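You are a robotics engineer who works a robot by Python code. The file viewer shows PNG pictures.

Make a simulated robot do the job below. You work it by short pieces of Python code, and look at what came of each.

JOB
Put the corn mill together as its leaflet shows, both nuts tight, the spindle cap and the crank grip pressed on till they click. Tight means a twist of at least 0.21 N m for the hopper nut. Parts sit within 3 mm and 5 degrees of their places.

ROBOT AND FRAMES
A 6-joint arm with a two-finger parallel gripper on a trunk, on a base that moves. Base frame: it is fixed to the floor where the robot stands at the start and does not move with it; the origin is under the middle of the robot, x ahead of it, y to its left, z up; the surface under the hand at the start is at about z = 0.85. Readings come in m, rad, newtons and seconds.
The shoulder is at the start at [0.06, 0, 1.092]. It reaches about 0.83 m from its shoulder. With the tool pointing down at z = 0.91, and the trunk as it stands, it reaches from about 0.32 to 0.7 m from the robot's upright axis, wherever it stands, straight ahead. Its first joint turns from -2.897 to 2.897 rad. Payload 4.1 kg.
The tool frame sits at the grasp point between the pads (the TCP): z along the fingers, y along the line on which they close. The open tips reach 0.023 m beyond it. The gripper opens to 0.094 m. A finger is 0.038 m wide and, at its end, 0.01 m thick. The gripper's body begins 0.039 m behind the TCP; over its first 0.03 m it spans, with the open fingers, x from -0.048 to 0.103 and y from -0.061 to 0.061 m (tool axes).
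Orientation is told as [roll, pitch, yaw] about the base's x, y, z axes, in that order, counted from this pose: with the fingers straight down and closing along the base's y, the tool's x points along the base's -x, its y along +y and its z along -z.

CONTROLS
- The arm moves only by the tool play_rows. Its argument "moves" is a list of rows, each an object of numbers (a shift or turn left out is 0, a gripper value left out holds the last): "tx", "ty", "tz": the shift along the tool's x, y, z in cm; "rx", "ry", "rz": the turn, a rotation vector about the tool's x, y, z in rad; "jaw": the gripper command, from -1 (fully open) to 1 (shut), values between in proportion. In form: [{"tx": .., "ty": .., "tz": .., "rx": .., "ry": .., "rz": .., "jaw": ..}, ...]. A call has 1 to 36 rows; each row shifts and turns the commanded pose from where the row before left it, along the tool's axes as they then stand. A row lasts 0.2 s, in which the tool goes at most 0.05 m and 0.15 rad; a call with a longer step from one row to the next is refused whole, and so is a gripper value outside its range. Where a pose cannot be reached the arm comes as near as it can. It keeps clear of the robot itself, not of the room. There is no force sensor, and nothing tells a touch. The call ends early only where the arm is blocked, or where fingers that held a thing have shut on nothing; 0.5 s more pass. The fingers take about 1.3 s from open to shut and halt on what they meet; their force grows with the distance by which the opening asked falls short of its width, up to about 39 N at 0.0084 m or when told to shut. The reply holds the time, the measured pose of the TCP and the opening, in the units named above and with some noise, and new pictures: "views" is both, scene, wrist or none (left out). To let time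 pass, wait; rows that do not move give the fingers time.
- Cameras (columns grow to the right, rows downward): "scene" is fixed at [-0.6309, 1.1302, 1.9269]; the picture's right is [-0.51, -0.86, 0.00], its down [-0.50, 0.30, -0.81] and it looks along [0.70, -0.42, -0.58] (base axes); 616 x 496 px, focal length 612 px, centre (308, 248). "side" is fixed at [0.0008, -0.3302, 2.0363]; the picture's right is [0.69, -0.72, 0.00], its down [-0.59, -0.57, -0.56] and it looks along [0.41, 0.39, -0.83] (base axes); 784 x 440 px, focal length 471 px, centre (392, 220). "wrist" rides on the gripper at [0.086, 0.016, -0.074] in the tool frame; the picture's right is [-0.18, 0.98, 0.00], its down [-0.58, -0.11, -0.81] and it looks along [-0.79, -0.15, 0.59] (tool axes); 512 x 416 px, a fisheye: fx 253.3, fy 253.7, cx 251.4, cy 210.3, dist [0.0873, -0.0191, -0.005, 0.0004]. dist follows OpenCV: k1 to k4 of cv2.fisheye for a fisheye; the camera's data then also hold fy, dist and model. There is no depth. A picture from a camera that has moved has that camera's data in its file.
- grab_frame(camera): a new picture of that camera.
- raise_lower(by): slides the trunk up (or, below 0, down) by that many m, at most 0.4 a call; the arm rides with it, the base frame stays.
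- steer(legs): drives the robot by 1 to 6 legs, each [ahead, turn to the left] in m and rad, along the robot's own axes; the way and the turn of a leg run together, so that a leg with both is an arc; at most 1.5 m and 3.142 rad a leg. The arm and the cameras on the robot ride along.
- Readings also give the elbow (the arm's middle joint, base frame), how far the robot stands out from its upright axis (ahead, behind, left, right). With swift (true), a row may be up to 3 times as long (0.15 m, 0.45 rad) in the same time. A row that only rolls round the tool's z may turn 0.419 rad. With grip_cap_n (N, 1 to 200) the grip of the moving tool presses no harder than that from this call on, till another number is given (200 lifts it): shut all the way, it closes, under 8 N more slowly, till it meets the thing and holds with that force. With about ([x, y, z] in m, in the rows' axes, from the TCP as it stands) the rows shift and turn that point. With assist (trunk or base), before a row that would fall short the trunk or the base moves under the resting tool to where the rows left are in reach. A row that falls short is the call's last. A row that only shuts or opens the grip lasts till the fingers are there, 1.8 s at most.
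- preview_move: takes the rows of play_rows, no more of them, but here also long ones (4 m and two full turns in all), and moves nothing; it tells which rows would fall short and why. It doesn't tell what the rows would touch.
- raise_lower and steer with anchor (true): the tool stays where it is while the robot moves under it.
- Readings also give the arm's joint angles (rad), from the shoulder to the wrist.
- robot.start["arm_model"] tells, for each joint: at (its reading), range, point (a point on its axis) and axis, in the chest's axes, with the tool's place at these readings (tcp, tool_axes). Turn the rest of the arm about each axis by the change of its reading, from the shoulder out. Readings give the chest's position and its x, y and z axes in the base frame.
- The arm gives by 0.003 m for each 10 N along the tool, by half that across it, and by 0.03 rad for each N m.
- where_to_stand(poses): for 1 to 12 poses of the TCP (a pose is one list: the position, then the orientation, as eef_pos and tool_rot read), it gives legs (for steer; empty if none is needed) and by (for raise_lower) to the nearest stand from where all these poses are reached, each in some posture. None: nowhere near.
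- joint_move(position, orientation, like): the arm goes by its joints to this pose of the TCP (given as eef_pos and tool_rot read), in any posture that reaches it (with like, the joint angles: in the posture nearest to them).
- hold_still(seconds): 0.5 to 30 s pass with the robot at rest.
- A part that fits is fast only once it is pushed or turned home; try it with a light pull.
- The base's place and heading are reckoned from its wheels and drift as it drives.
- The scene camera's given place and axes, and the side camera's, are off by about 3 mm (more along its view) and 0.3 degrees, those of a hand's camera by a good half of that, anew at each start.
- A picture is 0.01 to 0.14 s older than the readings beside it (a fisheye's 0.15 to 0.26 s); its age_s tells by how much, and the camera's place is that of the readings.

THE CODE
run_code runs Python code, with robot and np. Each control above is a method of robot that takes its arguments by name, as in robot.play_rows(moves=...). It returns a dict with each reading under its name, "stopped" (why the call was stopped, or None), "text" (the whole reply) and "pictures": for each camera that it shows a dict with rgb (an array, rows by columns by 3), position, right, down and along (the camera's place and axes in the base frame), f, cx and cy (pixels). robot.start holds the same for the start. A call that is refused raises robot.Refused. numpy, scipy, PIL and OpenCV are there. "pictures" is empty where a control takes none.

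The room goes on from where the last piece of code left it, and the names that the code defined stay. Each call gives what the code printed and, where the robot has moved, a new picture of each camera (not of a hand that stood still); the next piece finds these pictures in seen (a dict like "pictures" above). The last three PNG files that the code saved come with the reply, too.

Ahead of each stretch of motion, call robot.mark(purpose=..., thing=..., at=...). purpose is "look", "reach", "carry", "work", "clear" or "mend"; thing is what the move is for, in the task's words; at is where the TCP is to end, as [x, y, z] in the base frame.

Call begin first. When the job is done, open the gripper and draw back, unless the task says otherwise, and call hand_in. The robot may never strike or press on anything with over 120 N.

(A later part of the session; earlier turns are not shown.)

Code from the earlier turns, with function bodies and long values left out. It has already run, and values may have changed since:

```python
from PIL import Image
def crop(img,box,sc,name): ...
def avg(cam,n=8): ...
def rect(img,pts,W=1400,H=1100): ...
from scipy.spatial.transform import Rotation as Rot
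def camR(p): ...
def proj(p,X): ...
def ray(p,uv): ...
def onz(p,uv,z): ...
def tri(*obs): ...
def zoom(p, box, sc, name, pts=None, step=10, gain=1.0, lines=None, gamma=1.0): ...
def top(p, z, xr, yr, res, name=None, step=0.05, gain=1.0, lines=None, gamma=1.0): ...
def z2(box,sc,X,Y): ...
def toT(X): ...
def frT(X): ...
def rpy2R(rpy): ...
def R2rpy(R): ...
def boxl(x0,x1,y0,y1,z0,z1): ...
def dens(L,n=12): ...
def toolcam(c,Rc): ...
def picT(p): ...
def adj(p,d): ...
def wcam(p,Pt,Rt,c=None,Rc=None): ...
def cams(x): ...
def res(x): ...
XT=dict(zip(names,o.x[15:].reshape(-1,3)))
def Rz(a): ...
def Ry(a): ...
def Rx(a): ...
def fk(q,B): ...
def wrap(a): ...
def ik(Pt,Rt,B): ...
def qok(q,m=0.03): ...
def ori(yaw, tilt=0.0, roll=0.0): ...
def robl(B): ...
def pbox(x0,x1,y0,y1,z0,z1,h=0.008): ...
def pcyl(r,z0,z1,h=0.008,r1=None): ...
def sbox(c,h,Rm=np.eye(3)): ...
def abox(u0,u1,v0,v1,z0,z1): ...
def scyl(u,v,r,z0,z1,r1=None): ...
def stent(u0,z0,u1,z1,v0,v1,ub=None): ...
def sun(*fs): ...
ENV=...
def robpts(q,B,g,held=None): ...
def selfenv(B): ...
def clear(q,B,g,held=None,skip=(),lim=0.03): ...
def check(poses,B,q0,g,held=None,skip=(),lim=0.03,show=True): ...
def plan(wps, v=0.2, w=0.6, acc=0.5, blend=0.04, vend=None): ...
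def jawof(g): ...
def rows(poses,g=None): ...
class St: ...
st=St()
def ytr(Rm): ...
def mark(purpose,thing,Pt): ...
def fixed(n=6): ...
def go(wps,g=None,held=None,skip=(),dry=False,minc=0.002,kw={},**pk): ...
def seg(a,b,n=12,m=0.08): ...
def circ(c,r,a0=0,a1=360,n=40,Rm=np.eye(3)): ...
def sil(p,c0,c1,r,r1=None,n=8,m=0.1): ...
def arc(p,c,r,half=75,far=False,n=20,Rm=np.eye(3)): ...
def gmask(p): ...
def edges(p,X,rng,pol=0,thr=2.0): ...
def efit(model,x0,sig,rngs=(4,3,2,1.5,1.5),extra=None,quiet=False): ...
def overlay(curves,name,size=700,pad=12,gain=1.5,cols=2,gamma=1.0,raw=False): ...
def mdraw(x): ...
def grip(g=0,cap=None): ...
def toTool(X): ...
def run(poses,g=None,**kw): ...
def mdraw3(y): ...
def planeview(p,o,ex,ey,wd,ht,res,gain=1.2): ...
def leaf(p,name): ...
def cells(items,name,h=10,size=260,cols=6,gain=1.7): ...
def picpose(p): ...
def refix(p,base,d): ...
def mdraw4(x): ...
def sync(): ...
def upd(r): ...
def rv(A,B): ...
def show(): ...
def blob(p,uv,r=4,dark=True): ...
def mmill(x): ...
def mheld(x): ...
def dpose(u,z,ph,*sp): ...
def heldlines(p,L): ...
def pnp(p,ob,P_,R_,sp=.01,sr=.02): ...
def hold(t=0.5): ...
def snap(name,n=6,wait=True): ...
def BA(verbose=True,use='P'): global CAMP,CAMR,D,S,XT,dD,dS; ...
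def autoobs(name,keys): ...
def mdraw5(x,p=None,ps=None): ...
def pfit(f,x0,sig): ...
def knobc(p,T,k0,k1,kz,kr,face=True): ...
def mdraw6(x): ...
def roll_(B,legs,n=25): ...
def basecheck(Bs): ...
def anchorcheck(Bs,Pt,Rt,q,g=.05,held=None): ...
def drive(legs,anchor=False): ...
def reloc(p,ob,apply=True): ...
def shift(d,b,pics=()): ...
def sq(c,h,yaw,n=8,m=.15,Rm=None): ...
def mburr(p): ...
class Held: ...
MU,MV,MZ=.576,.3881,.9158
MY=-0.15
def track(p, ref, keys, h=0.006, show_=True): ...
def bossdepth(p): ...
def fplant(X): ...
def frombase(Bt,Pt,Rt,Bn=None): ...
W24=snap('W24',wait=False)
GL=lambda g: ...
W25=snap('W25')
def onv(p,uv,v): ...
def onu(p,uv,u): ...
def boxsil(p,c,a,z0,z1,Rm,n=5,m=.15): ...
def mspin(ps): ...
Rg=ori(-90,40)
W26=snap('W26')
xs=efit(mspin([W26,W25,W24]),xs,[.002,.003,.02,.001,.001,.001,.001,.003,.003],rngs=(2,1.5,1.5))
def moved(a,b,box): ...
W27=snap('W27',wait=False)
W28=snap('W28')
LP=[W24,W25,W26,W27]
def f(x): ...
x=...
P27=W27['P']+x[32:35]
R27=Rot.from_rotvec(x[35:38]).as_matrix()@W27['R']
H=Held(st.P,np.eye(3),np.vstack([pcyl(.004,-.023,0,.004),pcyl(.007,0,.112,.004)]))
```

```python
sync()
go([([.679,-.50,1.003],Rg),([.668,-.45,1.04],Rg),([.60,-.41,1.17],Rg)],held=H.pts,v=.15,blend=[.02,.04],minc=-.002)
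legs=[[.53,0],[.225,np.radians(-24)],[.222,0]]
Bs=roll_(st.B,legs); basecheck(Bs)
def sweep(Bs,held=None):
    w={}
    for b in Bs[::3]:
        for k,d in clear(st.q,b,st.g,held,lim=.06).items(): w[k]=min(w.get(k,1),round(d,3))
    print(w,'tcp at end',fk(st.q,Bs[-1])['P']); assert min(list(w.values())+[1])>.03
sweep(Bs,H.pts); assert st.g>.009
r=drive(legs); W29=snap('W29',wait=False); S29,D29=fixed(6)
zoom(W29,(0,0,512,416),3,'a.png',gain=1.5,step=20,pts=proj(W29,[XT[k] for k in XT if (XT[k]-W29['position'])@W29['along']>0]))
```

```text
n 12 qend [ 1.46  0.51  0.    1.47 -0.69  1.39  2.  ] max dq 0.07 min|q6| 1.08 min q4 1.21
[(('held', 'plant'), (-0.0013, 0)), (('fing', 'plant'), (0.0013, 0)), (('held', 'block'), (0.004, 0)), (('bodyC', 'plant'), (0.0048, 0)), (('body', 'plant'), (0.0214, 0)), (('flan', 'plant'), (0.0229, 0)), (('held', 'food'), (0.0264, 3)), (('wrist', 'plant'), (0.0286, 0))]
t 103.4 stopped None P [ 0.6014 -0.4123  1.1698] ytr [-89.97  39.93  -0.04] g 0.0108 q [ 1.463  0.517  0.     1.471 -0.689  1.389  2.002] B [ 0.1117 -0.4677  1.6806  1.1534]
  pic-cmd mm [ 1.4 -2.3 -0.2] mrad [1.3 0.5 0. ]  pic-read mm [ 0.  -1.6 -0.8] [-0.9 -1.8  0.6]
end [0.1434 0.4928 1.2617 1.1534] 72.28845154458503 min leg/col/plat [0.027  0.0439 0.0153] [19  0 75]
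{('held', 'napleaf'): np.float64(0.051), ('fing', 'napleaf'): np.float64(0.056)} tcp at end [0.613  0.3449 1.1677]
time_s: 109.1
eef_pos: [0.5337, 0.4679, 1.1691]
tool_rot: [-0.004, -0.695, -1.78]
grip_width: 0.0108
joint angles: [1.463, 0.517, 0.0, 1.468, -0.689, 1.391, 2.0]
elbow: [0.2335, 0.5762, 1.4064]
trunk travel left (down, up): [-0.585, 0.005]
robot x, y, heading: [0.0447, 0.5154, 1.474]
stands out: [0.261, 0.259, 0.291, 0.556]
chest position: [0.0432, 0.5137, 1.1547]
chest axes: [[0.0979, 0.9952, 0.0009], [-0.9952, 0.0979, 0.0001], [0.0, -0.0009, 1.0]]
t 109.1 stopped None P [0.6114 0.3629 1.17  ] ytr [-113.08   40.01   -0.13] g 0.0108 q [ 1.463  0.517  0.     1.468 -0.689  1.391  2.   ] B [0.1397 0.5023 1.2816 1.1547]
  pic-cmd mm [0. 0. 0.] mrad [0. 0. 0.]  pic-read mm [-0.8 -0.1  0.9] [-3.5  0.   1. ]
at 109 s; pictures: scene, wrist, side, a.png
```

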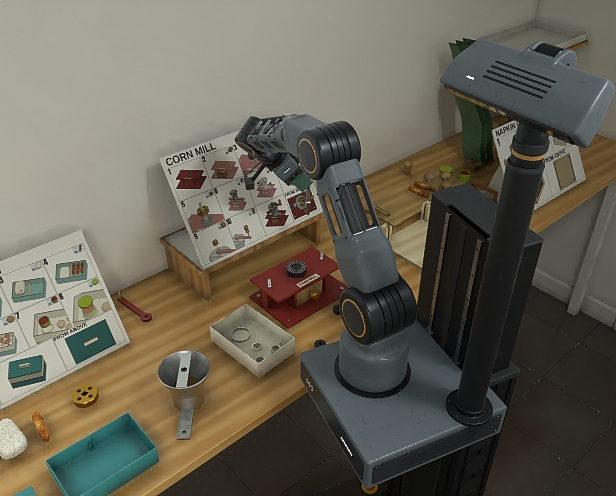

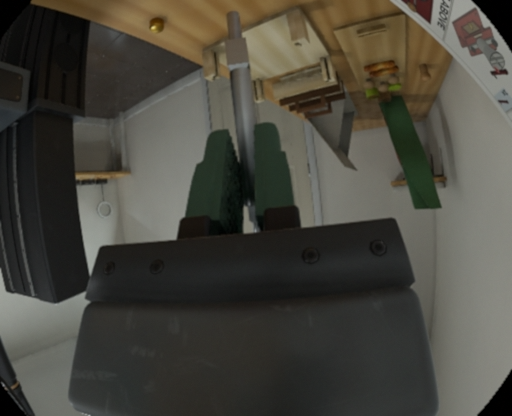

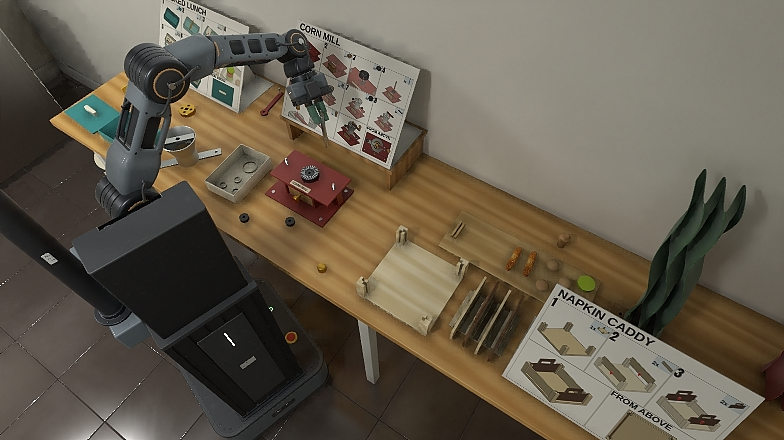

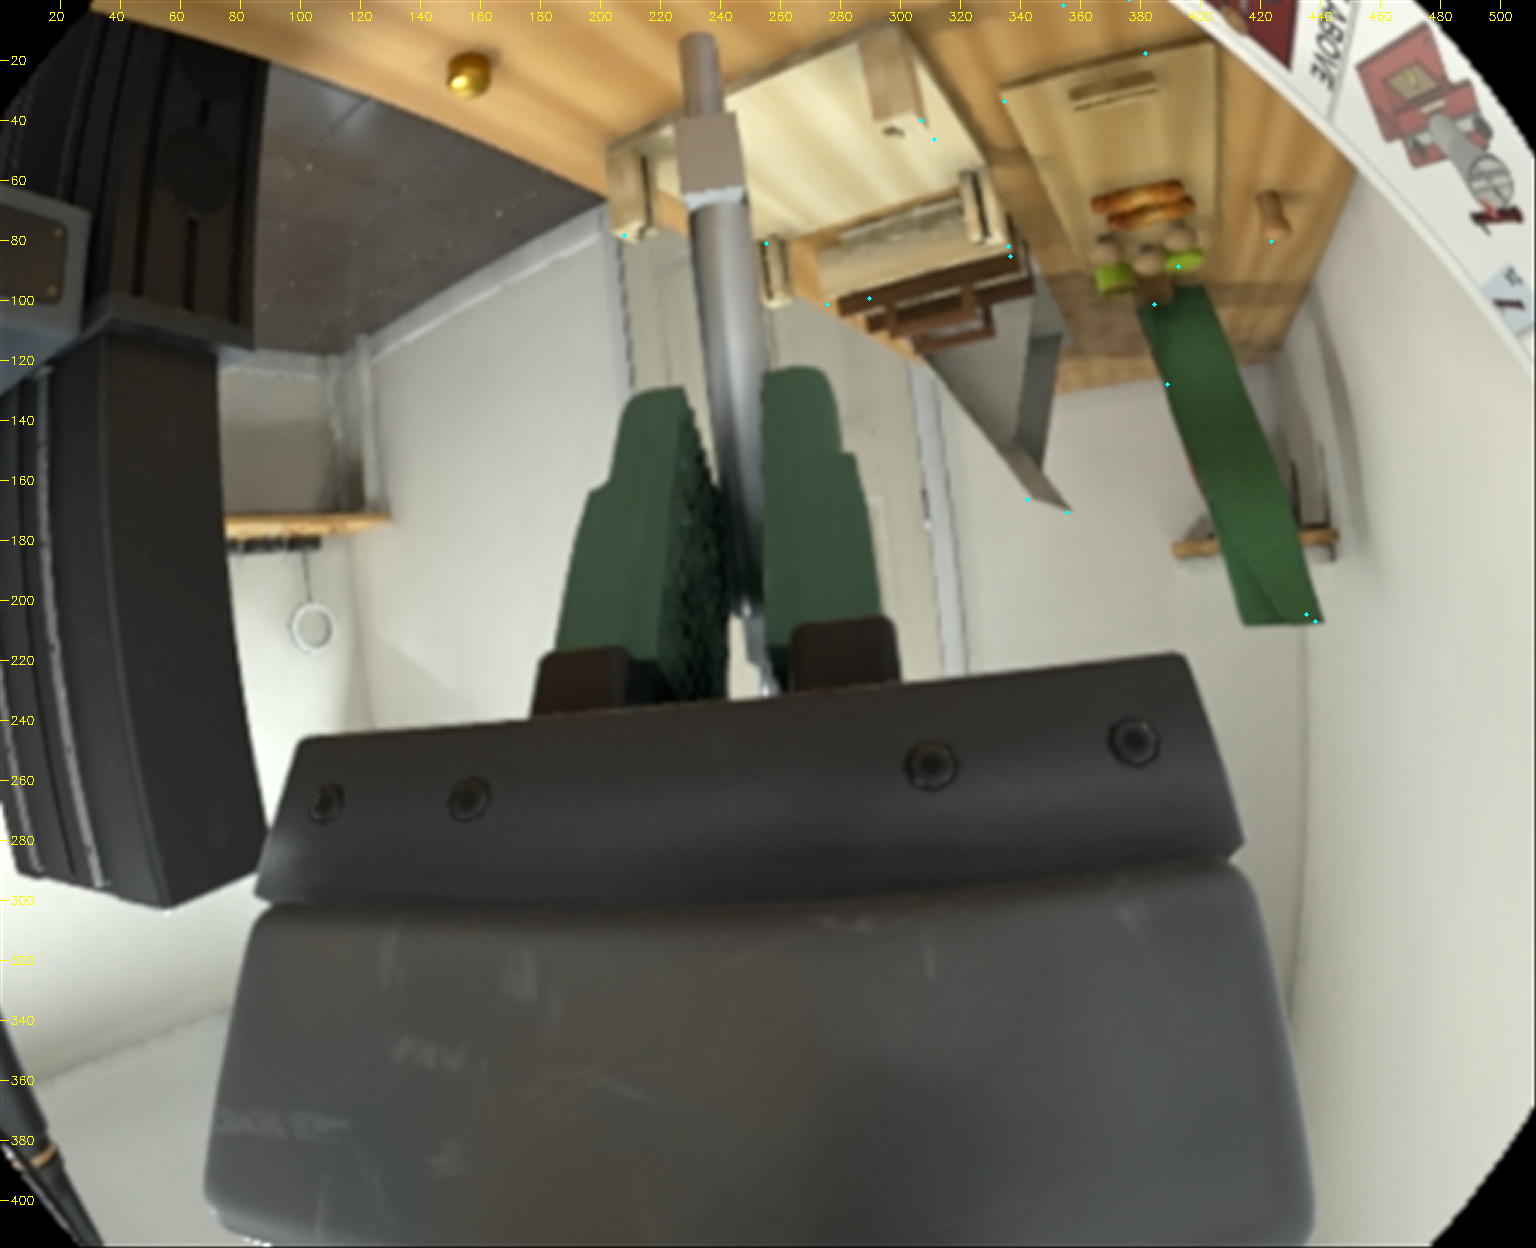

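```python
reloc(W29,{'boardFL':(333.5,31.2),'postBL':(307,37.5),'grip':(425.3,77.5),'glid':(394.5,86.5),'napTL':(343,164.7),'napTR':(357.3,170.3),'tip1':(441.5,207.5)}); sync()
go([H.at([MU,MV+.025,1.02],0),H.at([MU,MV+.018,.968],0,.08)],held=H.pts,v=.15,blend=.03)
W30=snap('W30'); show(); H.now(); S30,D30=fixed(8)
zoom(W30,(0,0,512,300),3,'a.png',gain=1.5,step=20,pts=proj(W30,[XT[k] for k in XT if (XT[k]-W30['position'])@W30['along']>0]))
```

```text
reloc [ 0.0044 -0.0041 -0.0111  0.0001 -0.0015 -0.0005] res [ 0.5 -0.1 -1.7 -0.2  0.2  0.7 -0.2  0.6  0.5  0.9  0.2 -0.2 -0.7 -0.6]
B [0.1441 0.4982 1.2705 1.1547] P [0.6143 0.3536 1.17  ]
n 10 qend [ 1.31  0.43  0.    2.02 -0.97  0.89  2.18] max dq 0.13 min|q6| 0.89 min q4 1.47
[(('held', 'boss'), (0.011, 9)), (('held', 'mill'), (0.0285, 9))]
t 111.3 stopped None P [0.5752 0.4249 1.053 ] ytr [-85.94  40.    -0.16] g 0.0108 q [ 1.312  0.429  0.     2.016 -0.97   0.885  2.168] B [0.1453 0.4987 1.2705 1.1555]
  pic-cmd mm [0.4 0.  0.1] mrad [0.9 1.2 1.7]  pic-read mm [-1.8  0.1  0.2] [-2.  -2.6 -1.3]
t 111.8 stopped None P [0.5753 0.425  1.0531] ytr [-85.9   40.    -0.19] g 0.0108 q [ 1.312  0.429  0.     2.016 -0.969  0.887  2.168] B [0.1454 0.4986 1.2705 1.1555]
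  pic-cmd mm [0.5 0.2 0.2] mrad [0.9 1.7 1.9]  pic-read mm [-1.8  0.   0.2] [-2.  -2.2 -1.1]
part at [0.5764 0.4064 0.9682] rot xyz deg [0.05 0.1  0.11] lean mrad [ 1.7 -0.9]
at 112 s; pictures: scene, wrist, side, a.png
```

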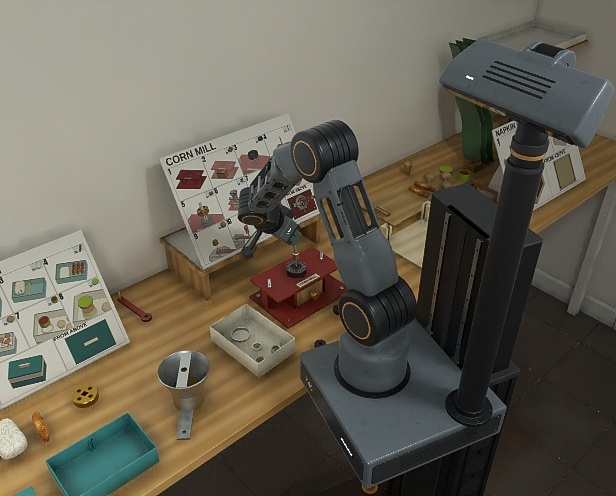

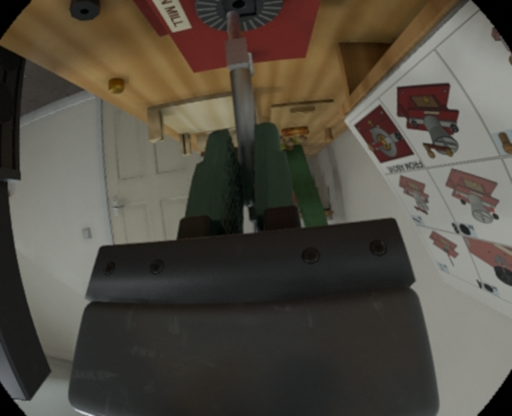

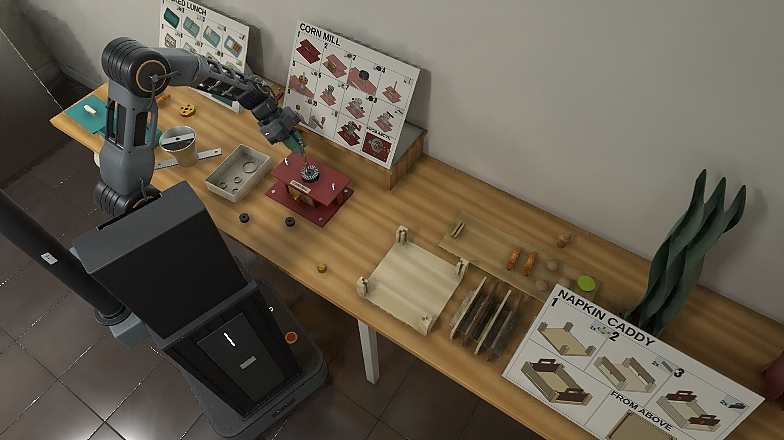

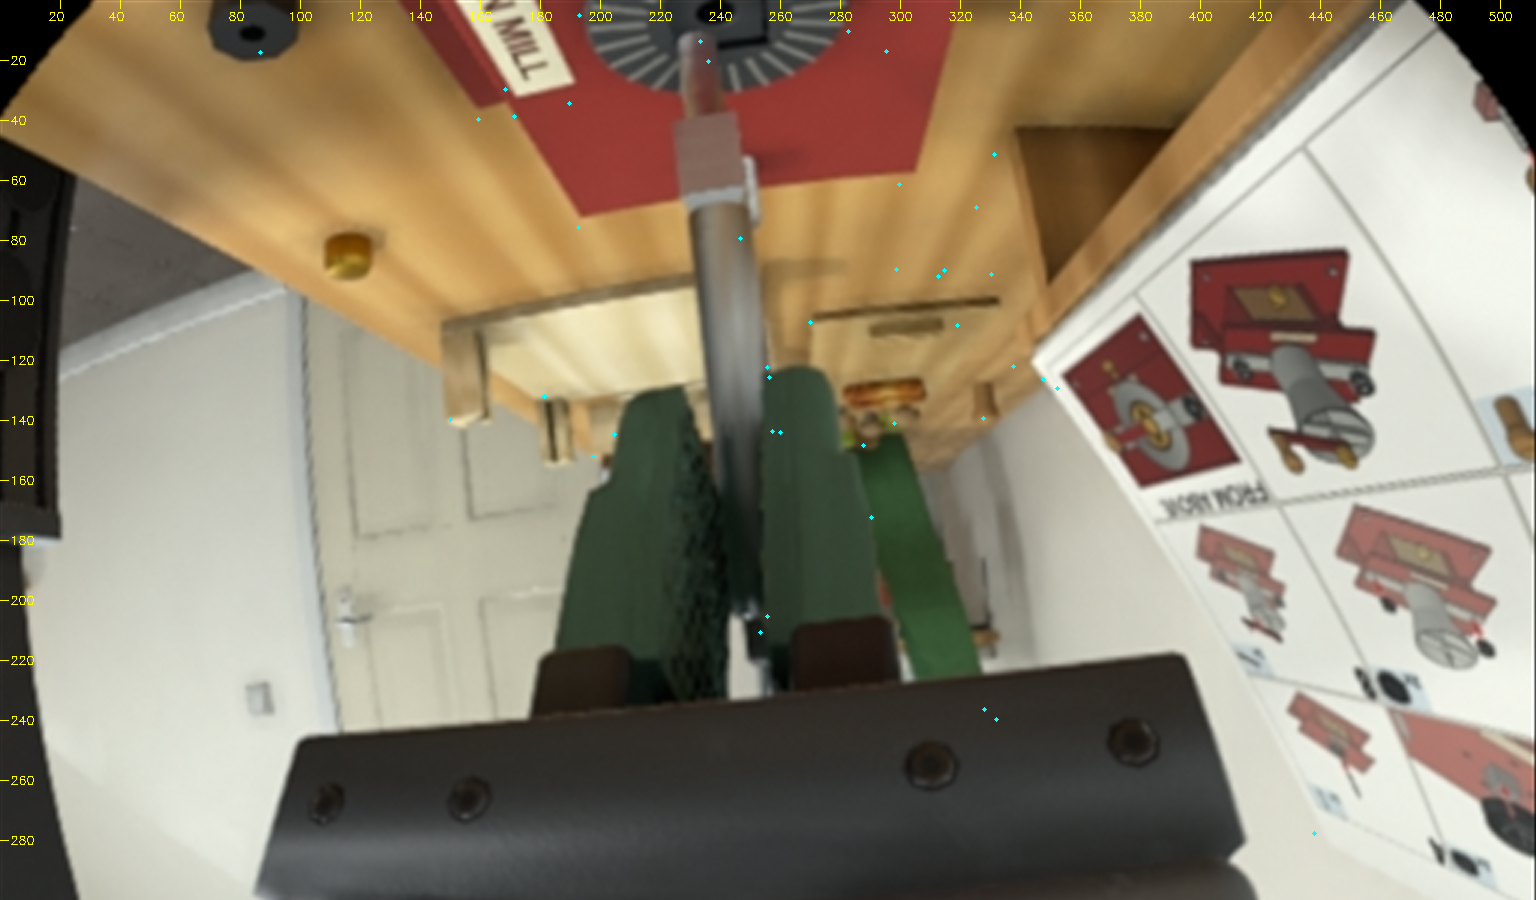

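```python
ob={'nut1':blob(W30,(84,11),5),'labFR':(172,32.7),'labBR':(191.8,28),'top_br':(305.2,57.2),'top_fr':(193.6,72.3),'boss':(238.3,4.5),'riserF':(338.4,42.4),'b_fr':(159,36.3),'postFL':(149.5,138.5)}
reloc(W30,ob); sync(); H.now()
def spinlines(p,Pw,Rw):
    A=lambda z:Pw+Rw[:,2]*z
    return sil(p,A(-.022),A(0),.004,m=0)+boxsil(p,Pw,.006,0,.016,Rw,m=0)+sil(p,A(.016),A(.07),.0055,m=0)
Pw=st.P+st.R@H.p;Rw=st.R@H.R
Image.fromarray(np.vstack([np.hstack([zoom(p,b,10,None,gain=1.6,lines=L) for L in(None,[proj(p,l) for l in spinlines(p,Pw,Rw)]+heldlines(p,GL(.0108)[:12]))]) for p,b in((S30,(265,220,325,280)),(D30,(275,125,335,185)))])).save('a.png')
leaf(W30,'b.png')
```

```text
reloc [-0.0045 -0.0103 -0.001  -0.0018 -0.0009 -0.0006] res [-0.1  0.2  0.1 -0.4 -0.6 -0.3 -0.   0.1  0.4 -0.3 -0.   0.1 -2.4  6.   0.3 -1.   0.3  0.5]
B [0.1409 0.4884 1.2695 1.1555] P [0.5708 0.4144 1.0531]
part at [0.5718 0.3957 0.9682] rot xyz deg [0.05 0.1  0.06] lean mrad [ 1.7 -0.9]
at 112 s; pictures: a.png, b.png
```

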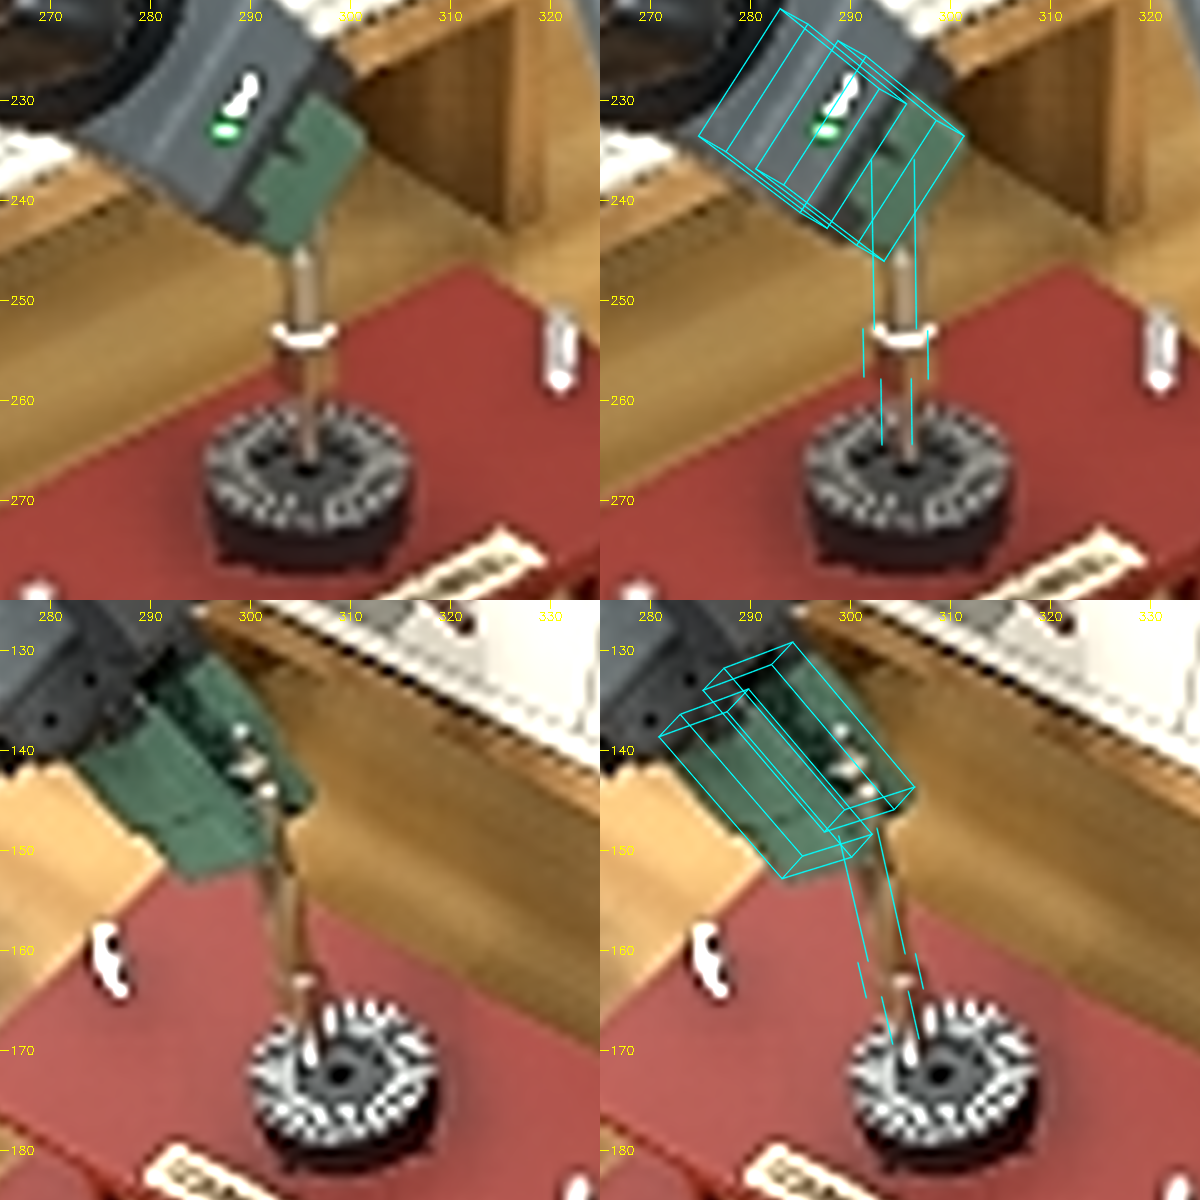

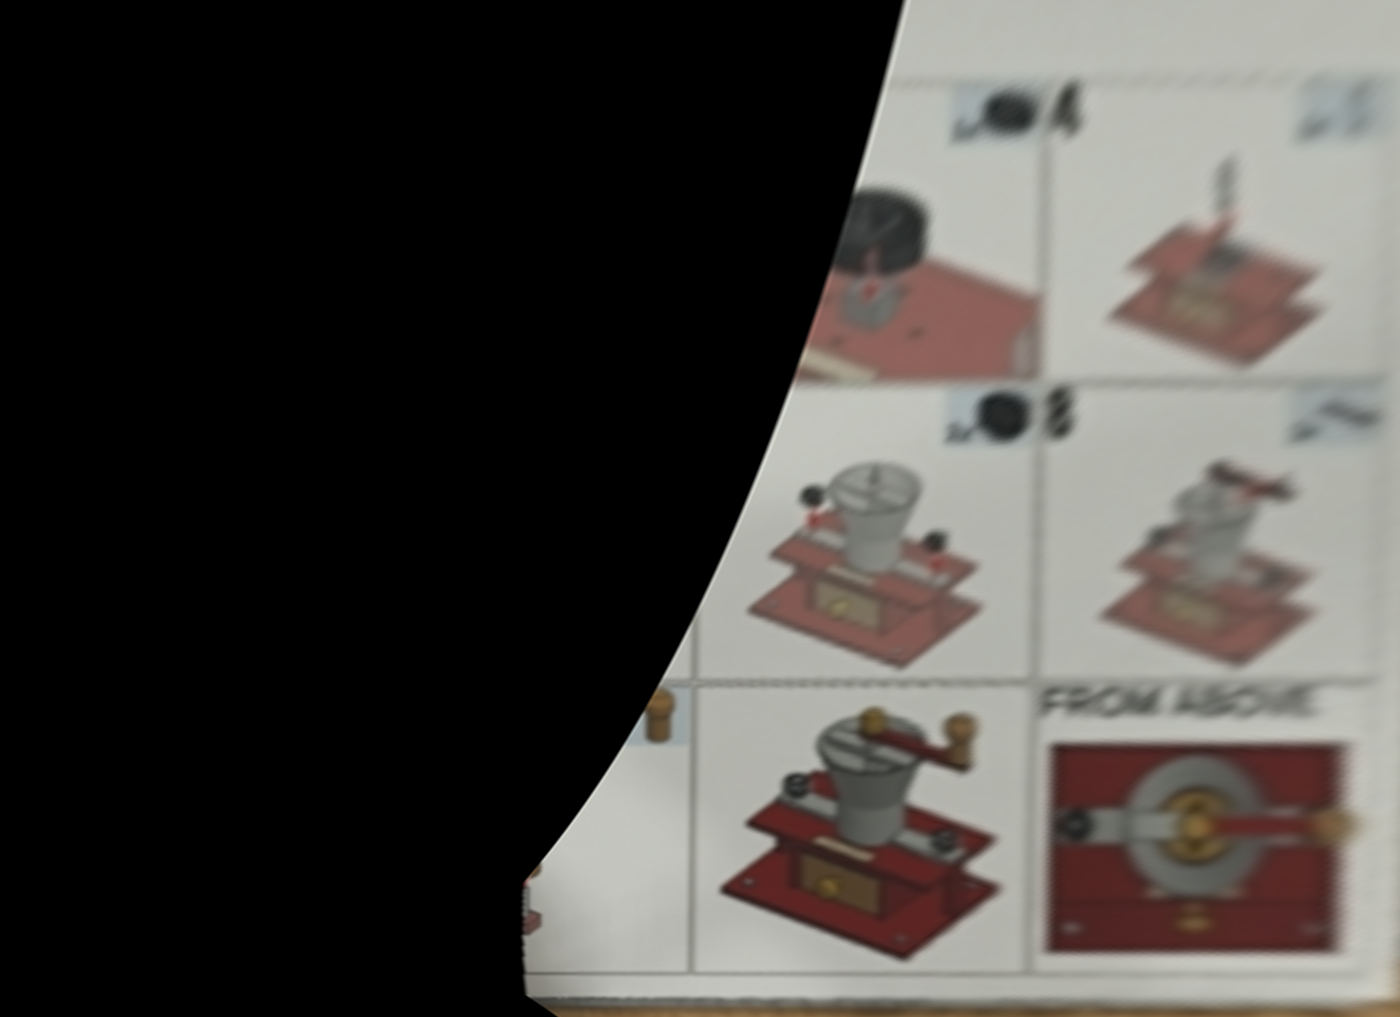

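```python
print('boss',blob(D30,(309,172.4),2),proj(D30,XT['boss']),proj(S30,XT['boss']))
def mfix(ps):
    def m(x):
        Pq=Pw+x[:3]; Rq=Rot.from_rotvec([x[3],x[4],0]).as_matrix()@Rw; A=lambda z:Pq+Rq[:,2]*z; c=[]
        for p in ps: c+=[(p,l) for l in sil(p,A(-.02),A(-.004),.004,n=5)+boxsil(p,Pq,.006,0.001,.014,Rq,n=4)+sil(p,A(.022),A(.048 if p is ps[0] else .065),.0055,n=10)]
        return c
    return m
xf=efit(mfix([S30,D30]),[0,-.002,-.0015,0,0],[.003,.003,.001,.01,.003],rngs=(1.5,1,1),extra=lambda x:(proj(S30,Pw+x[:3]+[0,0,.0162])[0]-(295.4,253))/.2)
overlay(mfix([S30,D30])(xf),'a.png',size=600,raw=True,pad=8)
print(Pw+xf[:3])
```

```text
boss (np.float64(308.97), np.float64(172.42)) [[309.0687 172.5008]] [[295.8503 267.0703]]
fit [0.00061, -0.00306, -0.00214, 0.00124, -0.0004] 
  sd [0.0003, 0.00031, 0.00065, 0.00789, 0.00295] n 59 med px 0.20
[0.5724 0.3926 0.966 ]
at 112 s; pictures: a.png
```

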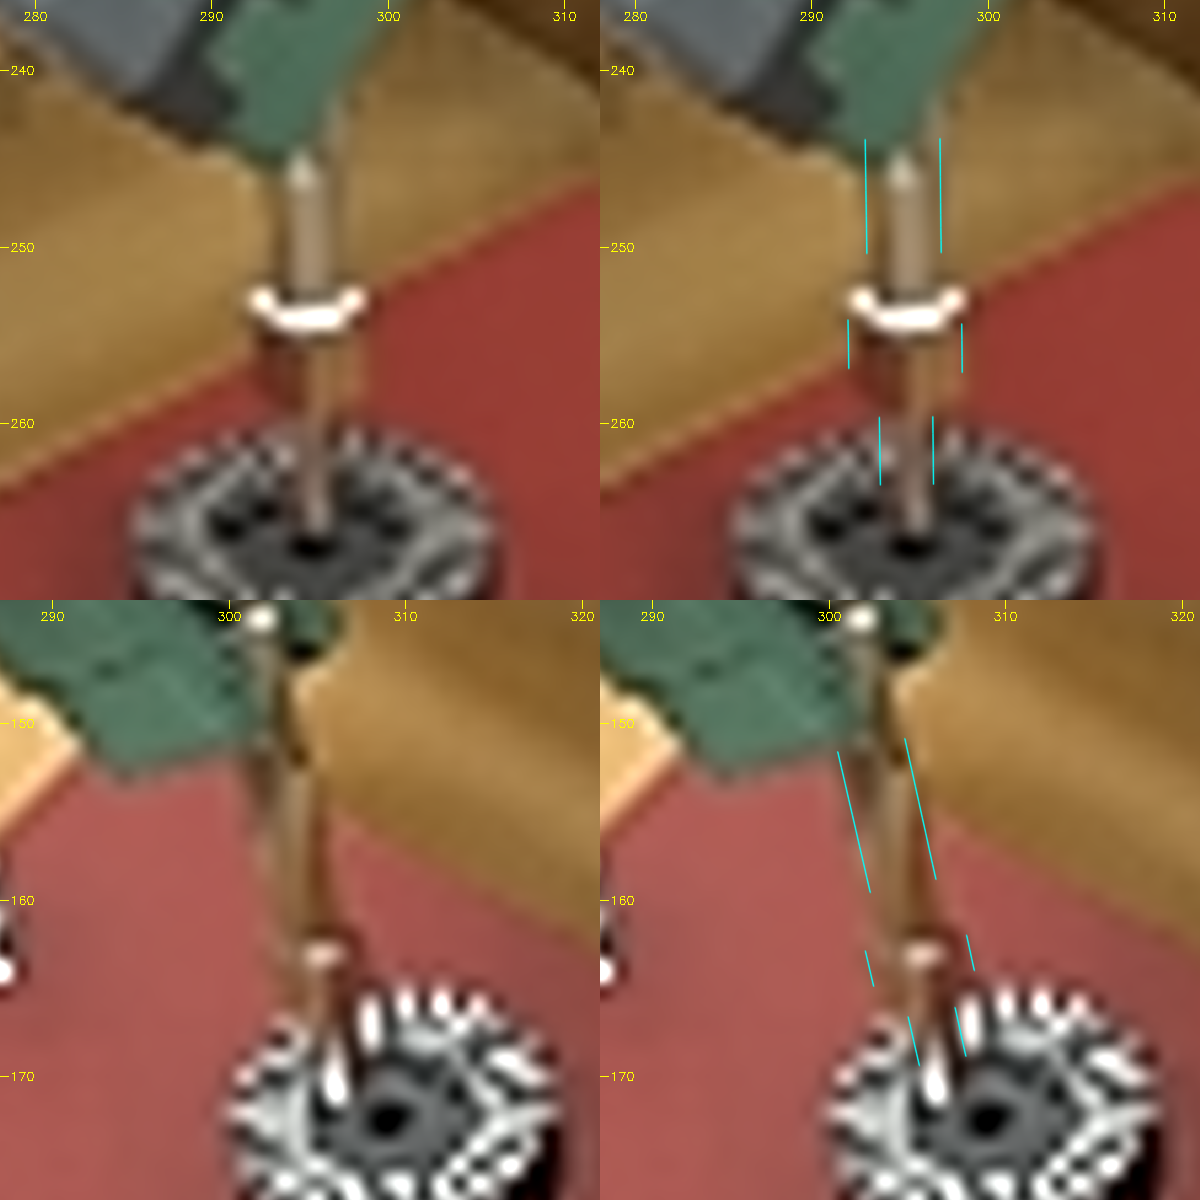

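```python
print('tip',onv(W30,(232.3,11.3),Pw[1]+.004))
CO=np.array([.0003,-.0027,-.002])   # true minus modelled
go([H.at(np.array([MU,MV,.9575])-CO,MY)],held=H.pts,v=.03,minc=0)
W31=snap('W31'); show(); Pw=H.now(); Rw=st.R@H.R; S31,D31=fixed(8)
xf=efit(mfix([S31,D31]),np.r_[CO,0,0],[.003,.003,.0005,.01,.003],rngs=(1.5,1,1)); print(Pw+xf[:3])
overlay(mfix([S31,D31])(xf),'a.png',size=600,raw=True,pad=8)
zoom(W31,(170,0,310,90),8,'b.png',gain=2,pts=proj(W31,[XT['boss']]))
```

```text
tip [0.5722 0.3997 0.9474]
n 4 qend [ 1.32  0.46  0.    2.01 -0.99  0.87  2.19] max dq 0.01 min|q6| 0.87 min q4 2.01
[(('held', 'boss'), (0.0025, 3)), (('held', 'mill'), (0.02, 3))]
t 112.6 stopped None P [0.5753 0.4083 1.0433] ytr [-85.9   40.03  -0.15] g 0.0108 q [ 1.325  0.459  0.     2.002 -0.986  0.871  2.178] B [0.141  0.4883 1.2695 1.1554]
  pic-cmd mm [ 0.7 -1.2 -1.1] mrad [0.5 1.1 5. ]  pic-read mm [-0.6 -0.6 -0.6] [-2.4 -2.7  0.3]
t 113.1 stopped None P [0.5753 0.4087 1.0437] ytr [-85.88  40.05  -0.11] g 0.0108 q [ 1.325  0.457  0.     2.002 -0.986  0.871  2.178] B [0.1408 0.4884 1.2695 1.1555]
  pic-cmd mm [ 0.7 -0.9 -0.7] mrad [0.1 0.6 5.8]  pic-read mm [-0.5 -0.5 -0.6] [-2.8 -3.3  1.1]
part at [0.5764 0.3899 0.9588] rot xyz deg [0.01 0.03 0.18] lean mrad [ 0.6 -0.1]
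fit [-0.00077, -0.00216, -0.002, -0.00325, 5e-05] 
  sd [0.00032, 0.00034, 0.0005, 0.00801, 0.00292] n 67 med px 0.27
[0.5757 0.3878 0.9568]
at 113 s; pictures: scene, wrist, side, a.png, b.png
```

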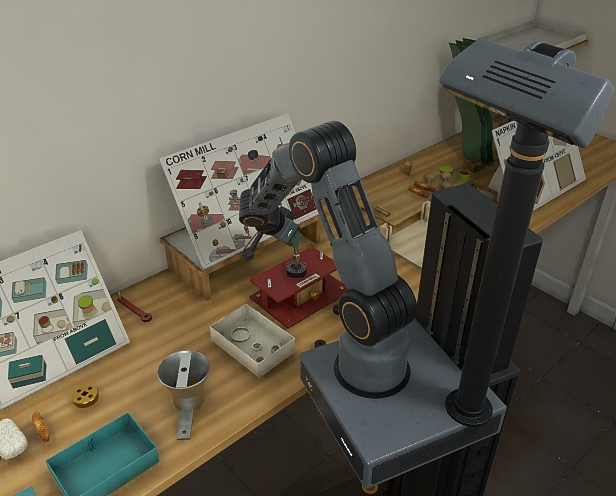

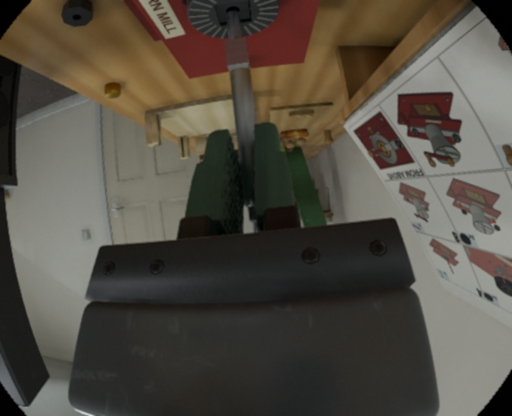

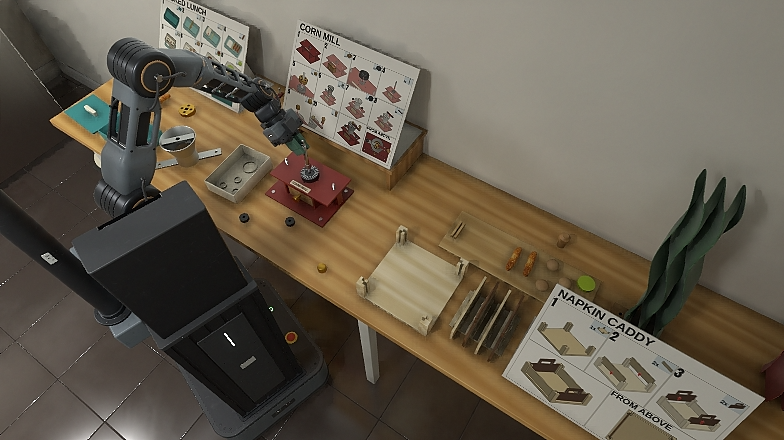

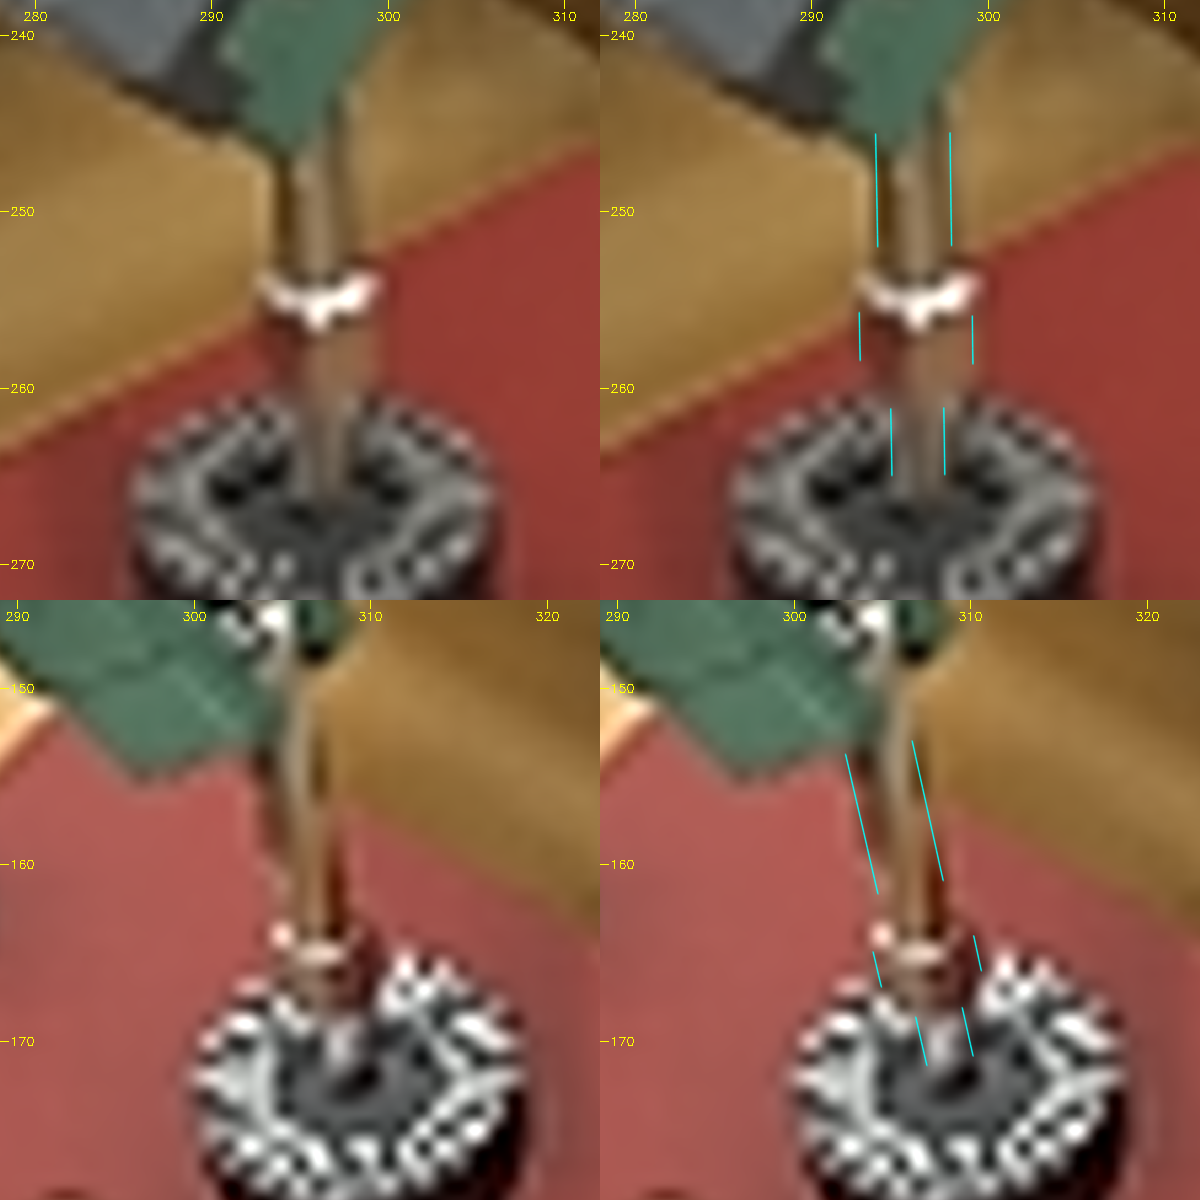

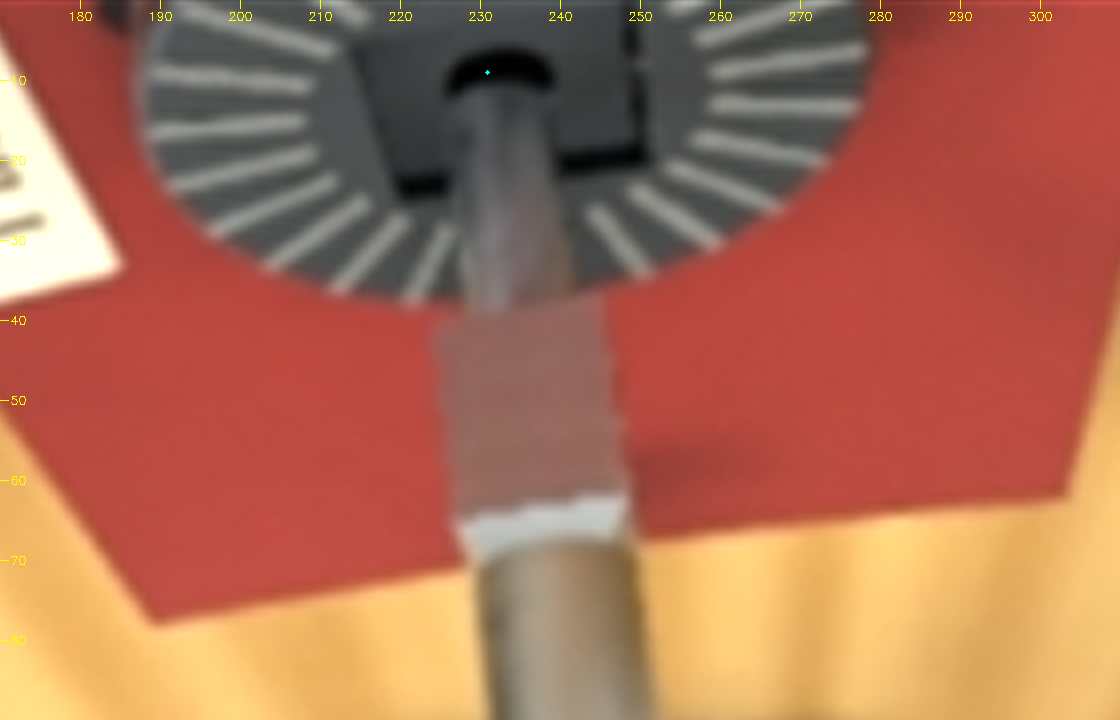

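```python
sync(); P_=st.P.copy(); R_=st.R.copy()
go([(P_+[.0005,0,-.003],R_),(P_+[.0005,0,-.011],R_)],v=.015,blend=.002)
if st.P[2]-st.cP[2]<.002:
    go([(P_+[.0005,0,-.0285],R_)],v=.02)
W32=snap('W32'); show(); H.now()
Image.fromarray(np.hstack([zoom(p,(170,0,310,240),4.5,None,gain=2,step=20) for p in(W31,W32)])).save('a.png')
```

```text
n 5 qend [ 1.33  0.49  0.    2.01 -1.01  0.85  2.22] max dq 0.01 min|q6| 0.85 min q4 2.01
[]
t 114.3 stopped None P [0.575  0.4121 1.0425] ytr [-86.4   41.13  -0.27] g 0.0108 q [ 1.314  0.476  0.     1.99  -0.998  0.89   2.204] B [0.1382 0.4897 1.2695 1.1561]
  pic-cmd mm [-0.7  3.5  9.9] mrad [-18.9   0.8 -10.7]  pic-read mm [ 0.1  0.1 -0.4] [-2.8 -1.9  2.1]
t 114.8 stopped None P [0.5749 0.412  1.0425] ytr [-86.32  41.15  -0.39] g 0.0107 q [ 1.314  0.476  0.     1.99  -0.997  0.892  2.203] B [0.1382 0.4897 1.2695 1.1558]
  pic-cmd mm [-0.8  3.4  9.8] mrad [-19.3   2.4 -10.8]  pic-read mm [ 0.1  0.  -0.4] [-0.1 -0.9 -0.3]
part at [0.5757 0.3917 0.958 ] rot xyz deg [-1.1   0.17 -0.44] lean mrad [ 3.1 19.2]
at 115 s; pictures: scene, wrist, side, a.png
```

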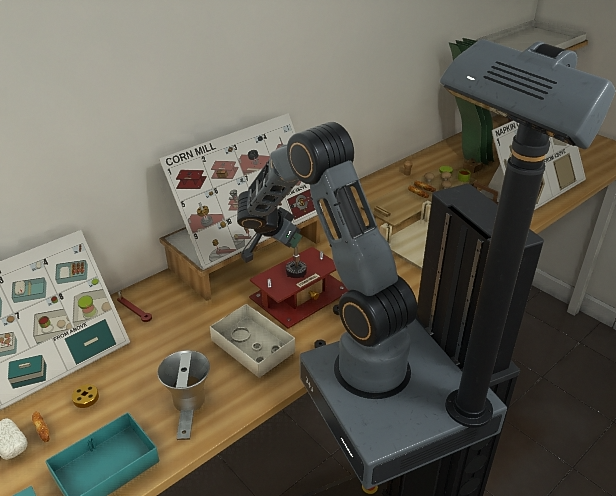

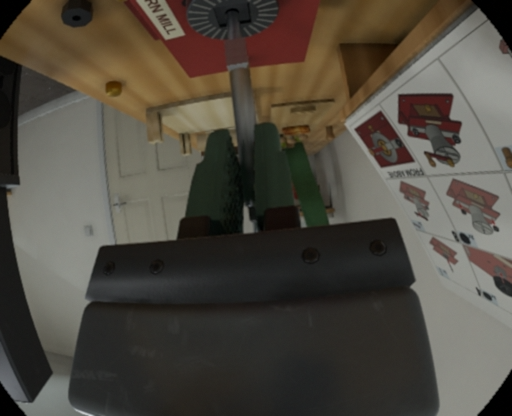

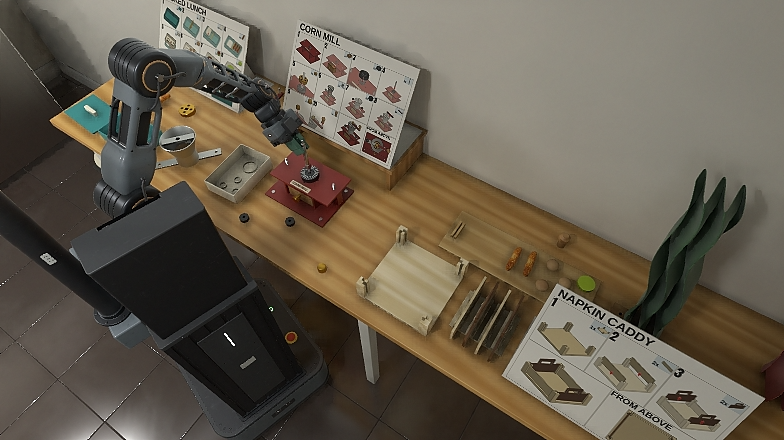

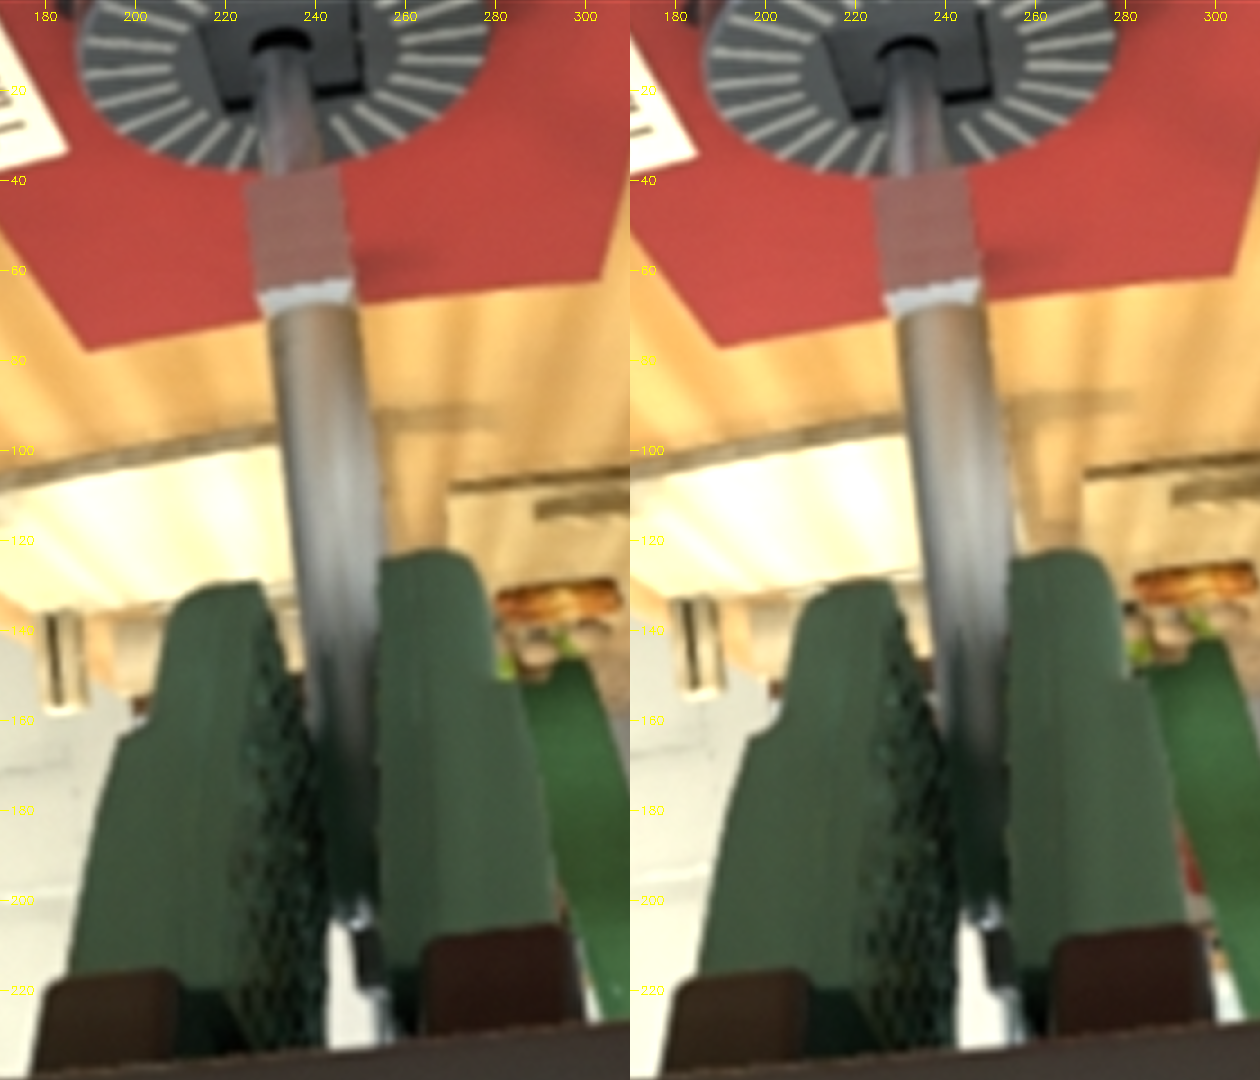

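```python
S32,D32=fixed(12); Pw=H.now(); Rw=st.R@H.R
xf=efit(mfix([S32,D32]),np.r_[CO,0,0],[.003,.003,.0005,.01,.003],rngs=(1.5,1,1)); print(Pw+xf[:3])
overlay(mfix([S32,D32])(xf),'a.png',size=600,raw=True,pad=8)
def mplate(p,fo=.004):
    def m(d):
        q=wcam(p,p['P']+d[:3],Rot.from_rotvec(d[3:6]).as_matrix()@p['R']); q['mask']=gmask(p); T=lambda X:np.asarray(X,float)@Rz(np.radians(MY)).T+[MU,MV,MZ]; a=.112;b=.0607
        L=[seg(T((-b,-a,0)),T((-.025,-a,0))),seg(T((.015,-a,0)),T((b,-a,0))),seg(T((b,-a,0)),T((b,-.02,0)),20),seg(T((-b,-a,0)),T((-b,-.05,0))),seg(XT['labBR'],(XT['labBR']+XT['labBL'])/2),seg(XT['labFR'],XT['labBR']),seg(XT['labFR'],(XT['labFR']+XT['labFL'])/2)]
        L+=[circ(T((0,0,d[6])),.0275,-170,-110,14),circ(T((0,0,d[6])),.0275,-70,-5,14),circ(T((0,0,.0154)),d[7],10,170,10)]
        return [(q,l) for l in L]
    return m
for p in (W31,W32):
    far={'nut1':blob(p,proj(p,XT['nut1'])[0],5)}
    d=efit(mplate(p),[0,0,-.001,0,0,0,.0178,.0045],[.004,.004,.004,.002,.002,.003,.001,.0003],extra=lambda d:[(proj(wcam(p,p['P']+d[:3],Rot.from_rotvec(d[3:6]).as_matrix()@p['R']),XT[k])[0]-uv)/.2 for k,uv in far.items()])
    Rt=Rot.from_rotvec(d[3:6]).as_matrix()@p['R']; print('tip',p['P']+d[:3]+Rt@(H.p+H.R@[0,0,-.0208]))
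overlay(mplate(p)(d),'b.png',size=1000)
```

```text
part at [0.5757 0.3917 0.958 ] rot xyz deg [-1.1   0.17 -0.44] lean mrad [ 3.1 19.2]
fit [-0.00013, -0.00362, -0.002, -0.00448, 0.00023] 
  sd [0.00035, 0.00037, 0.0005, 0.00874, 0.00294] n 57 med px 0.23
[0.5756 0.388  0.956 ]
fit [-0.00083, 0.00347, 0.00088, -0.00302, -0.00283, 0.00125, 0.01736, 0.00451] 
  sd [0.00029, 0.00038, 0.00028, 0.00187, 0.00157, 0.00174, 0.00021, 0.00018] n 126 med px 0.18
tip [0.5759 0.3931 0.9389]
fit [0.00082, 0.0023, 0.00031, -0.00244, -0.00338, -0.00024, 0.01716, 0.00459] 
  sd [0.00028, 0.00037, 0.00026, 0.00175, 0.00152, 0.00161, 0.0002, 0.00018] n 127 med px 0.17
tip [0.5768 0.3933 0.9375]
at 115 s; pictures: a.png, b.png
```

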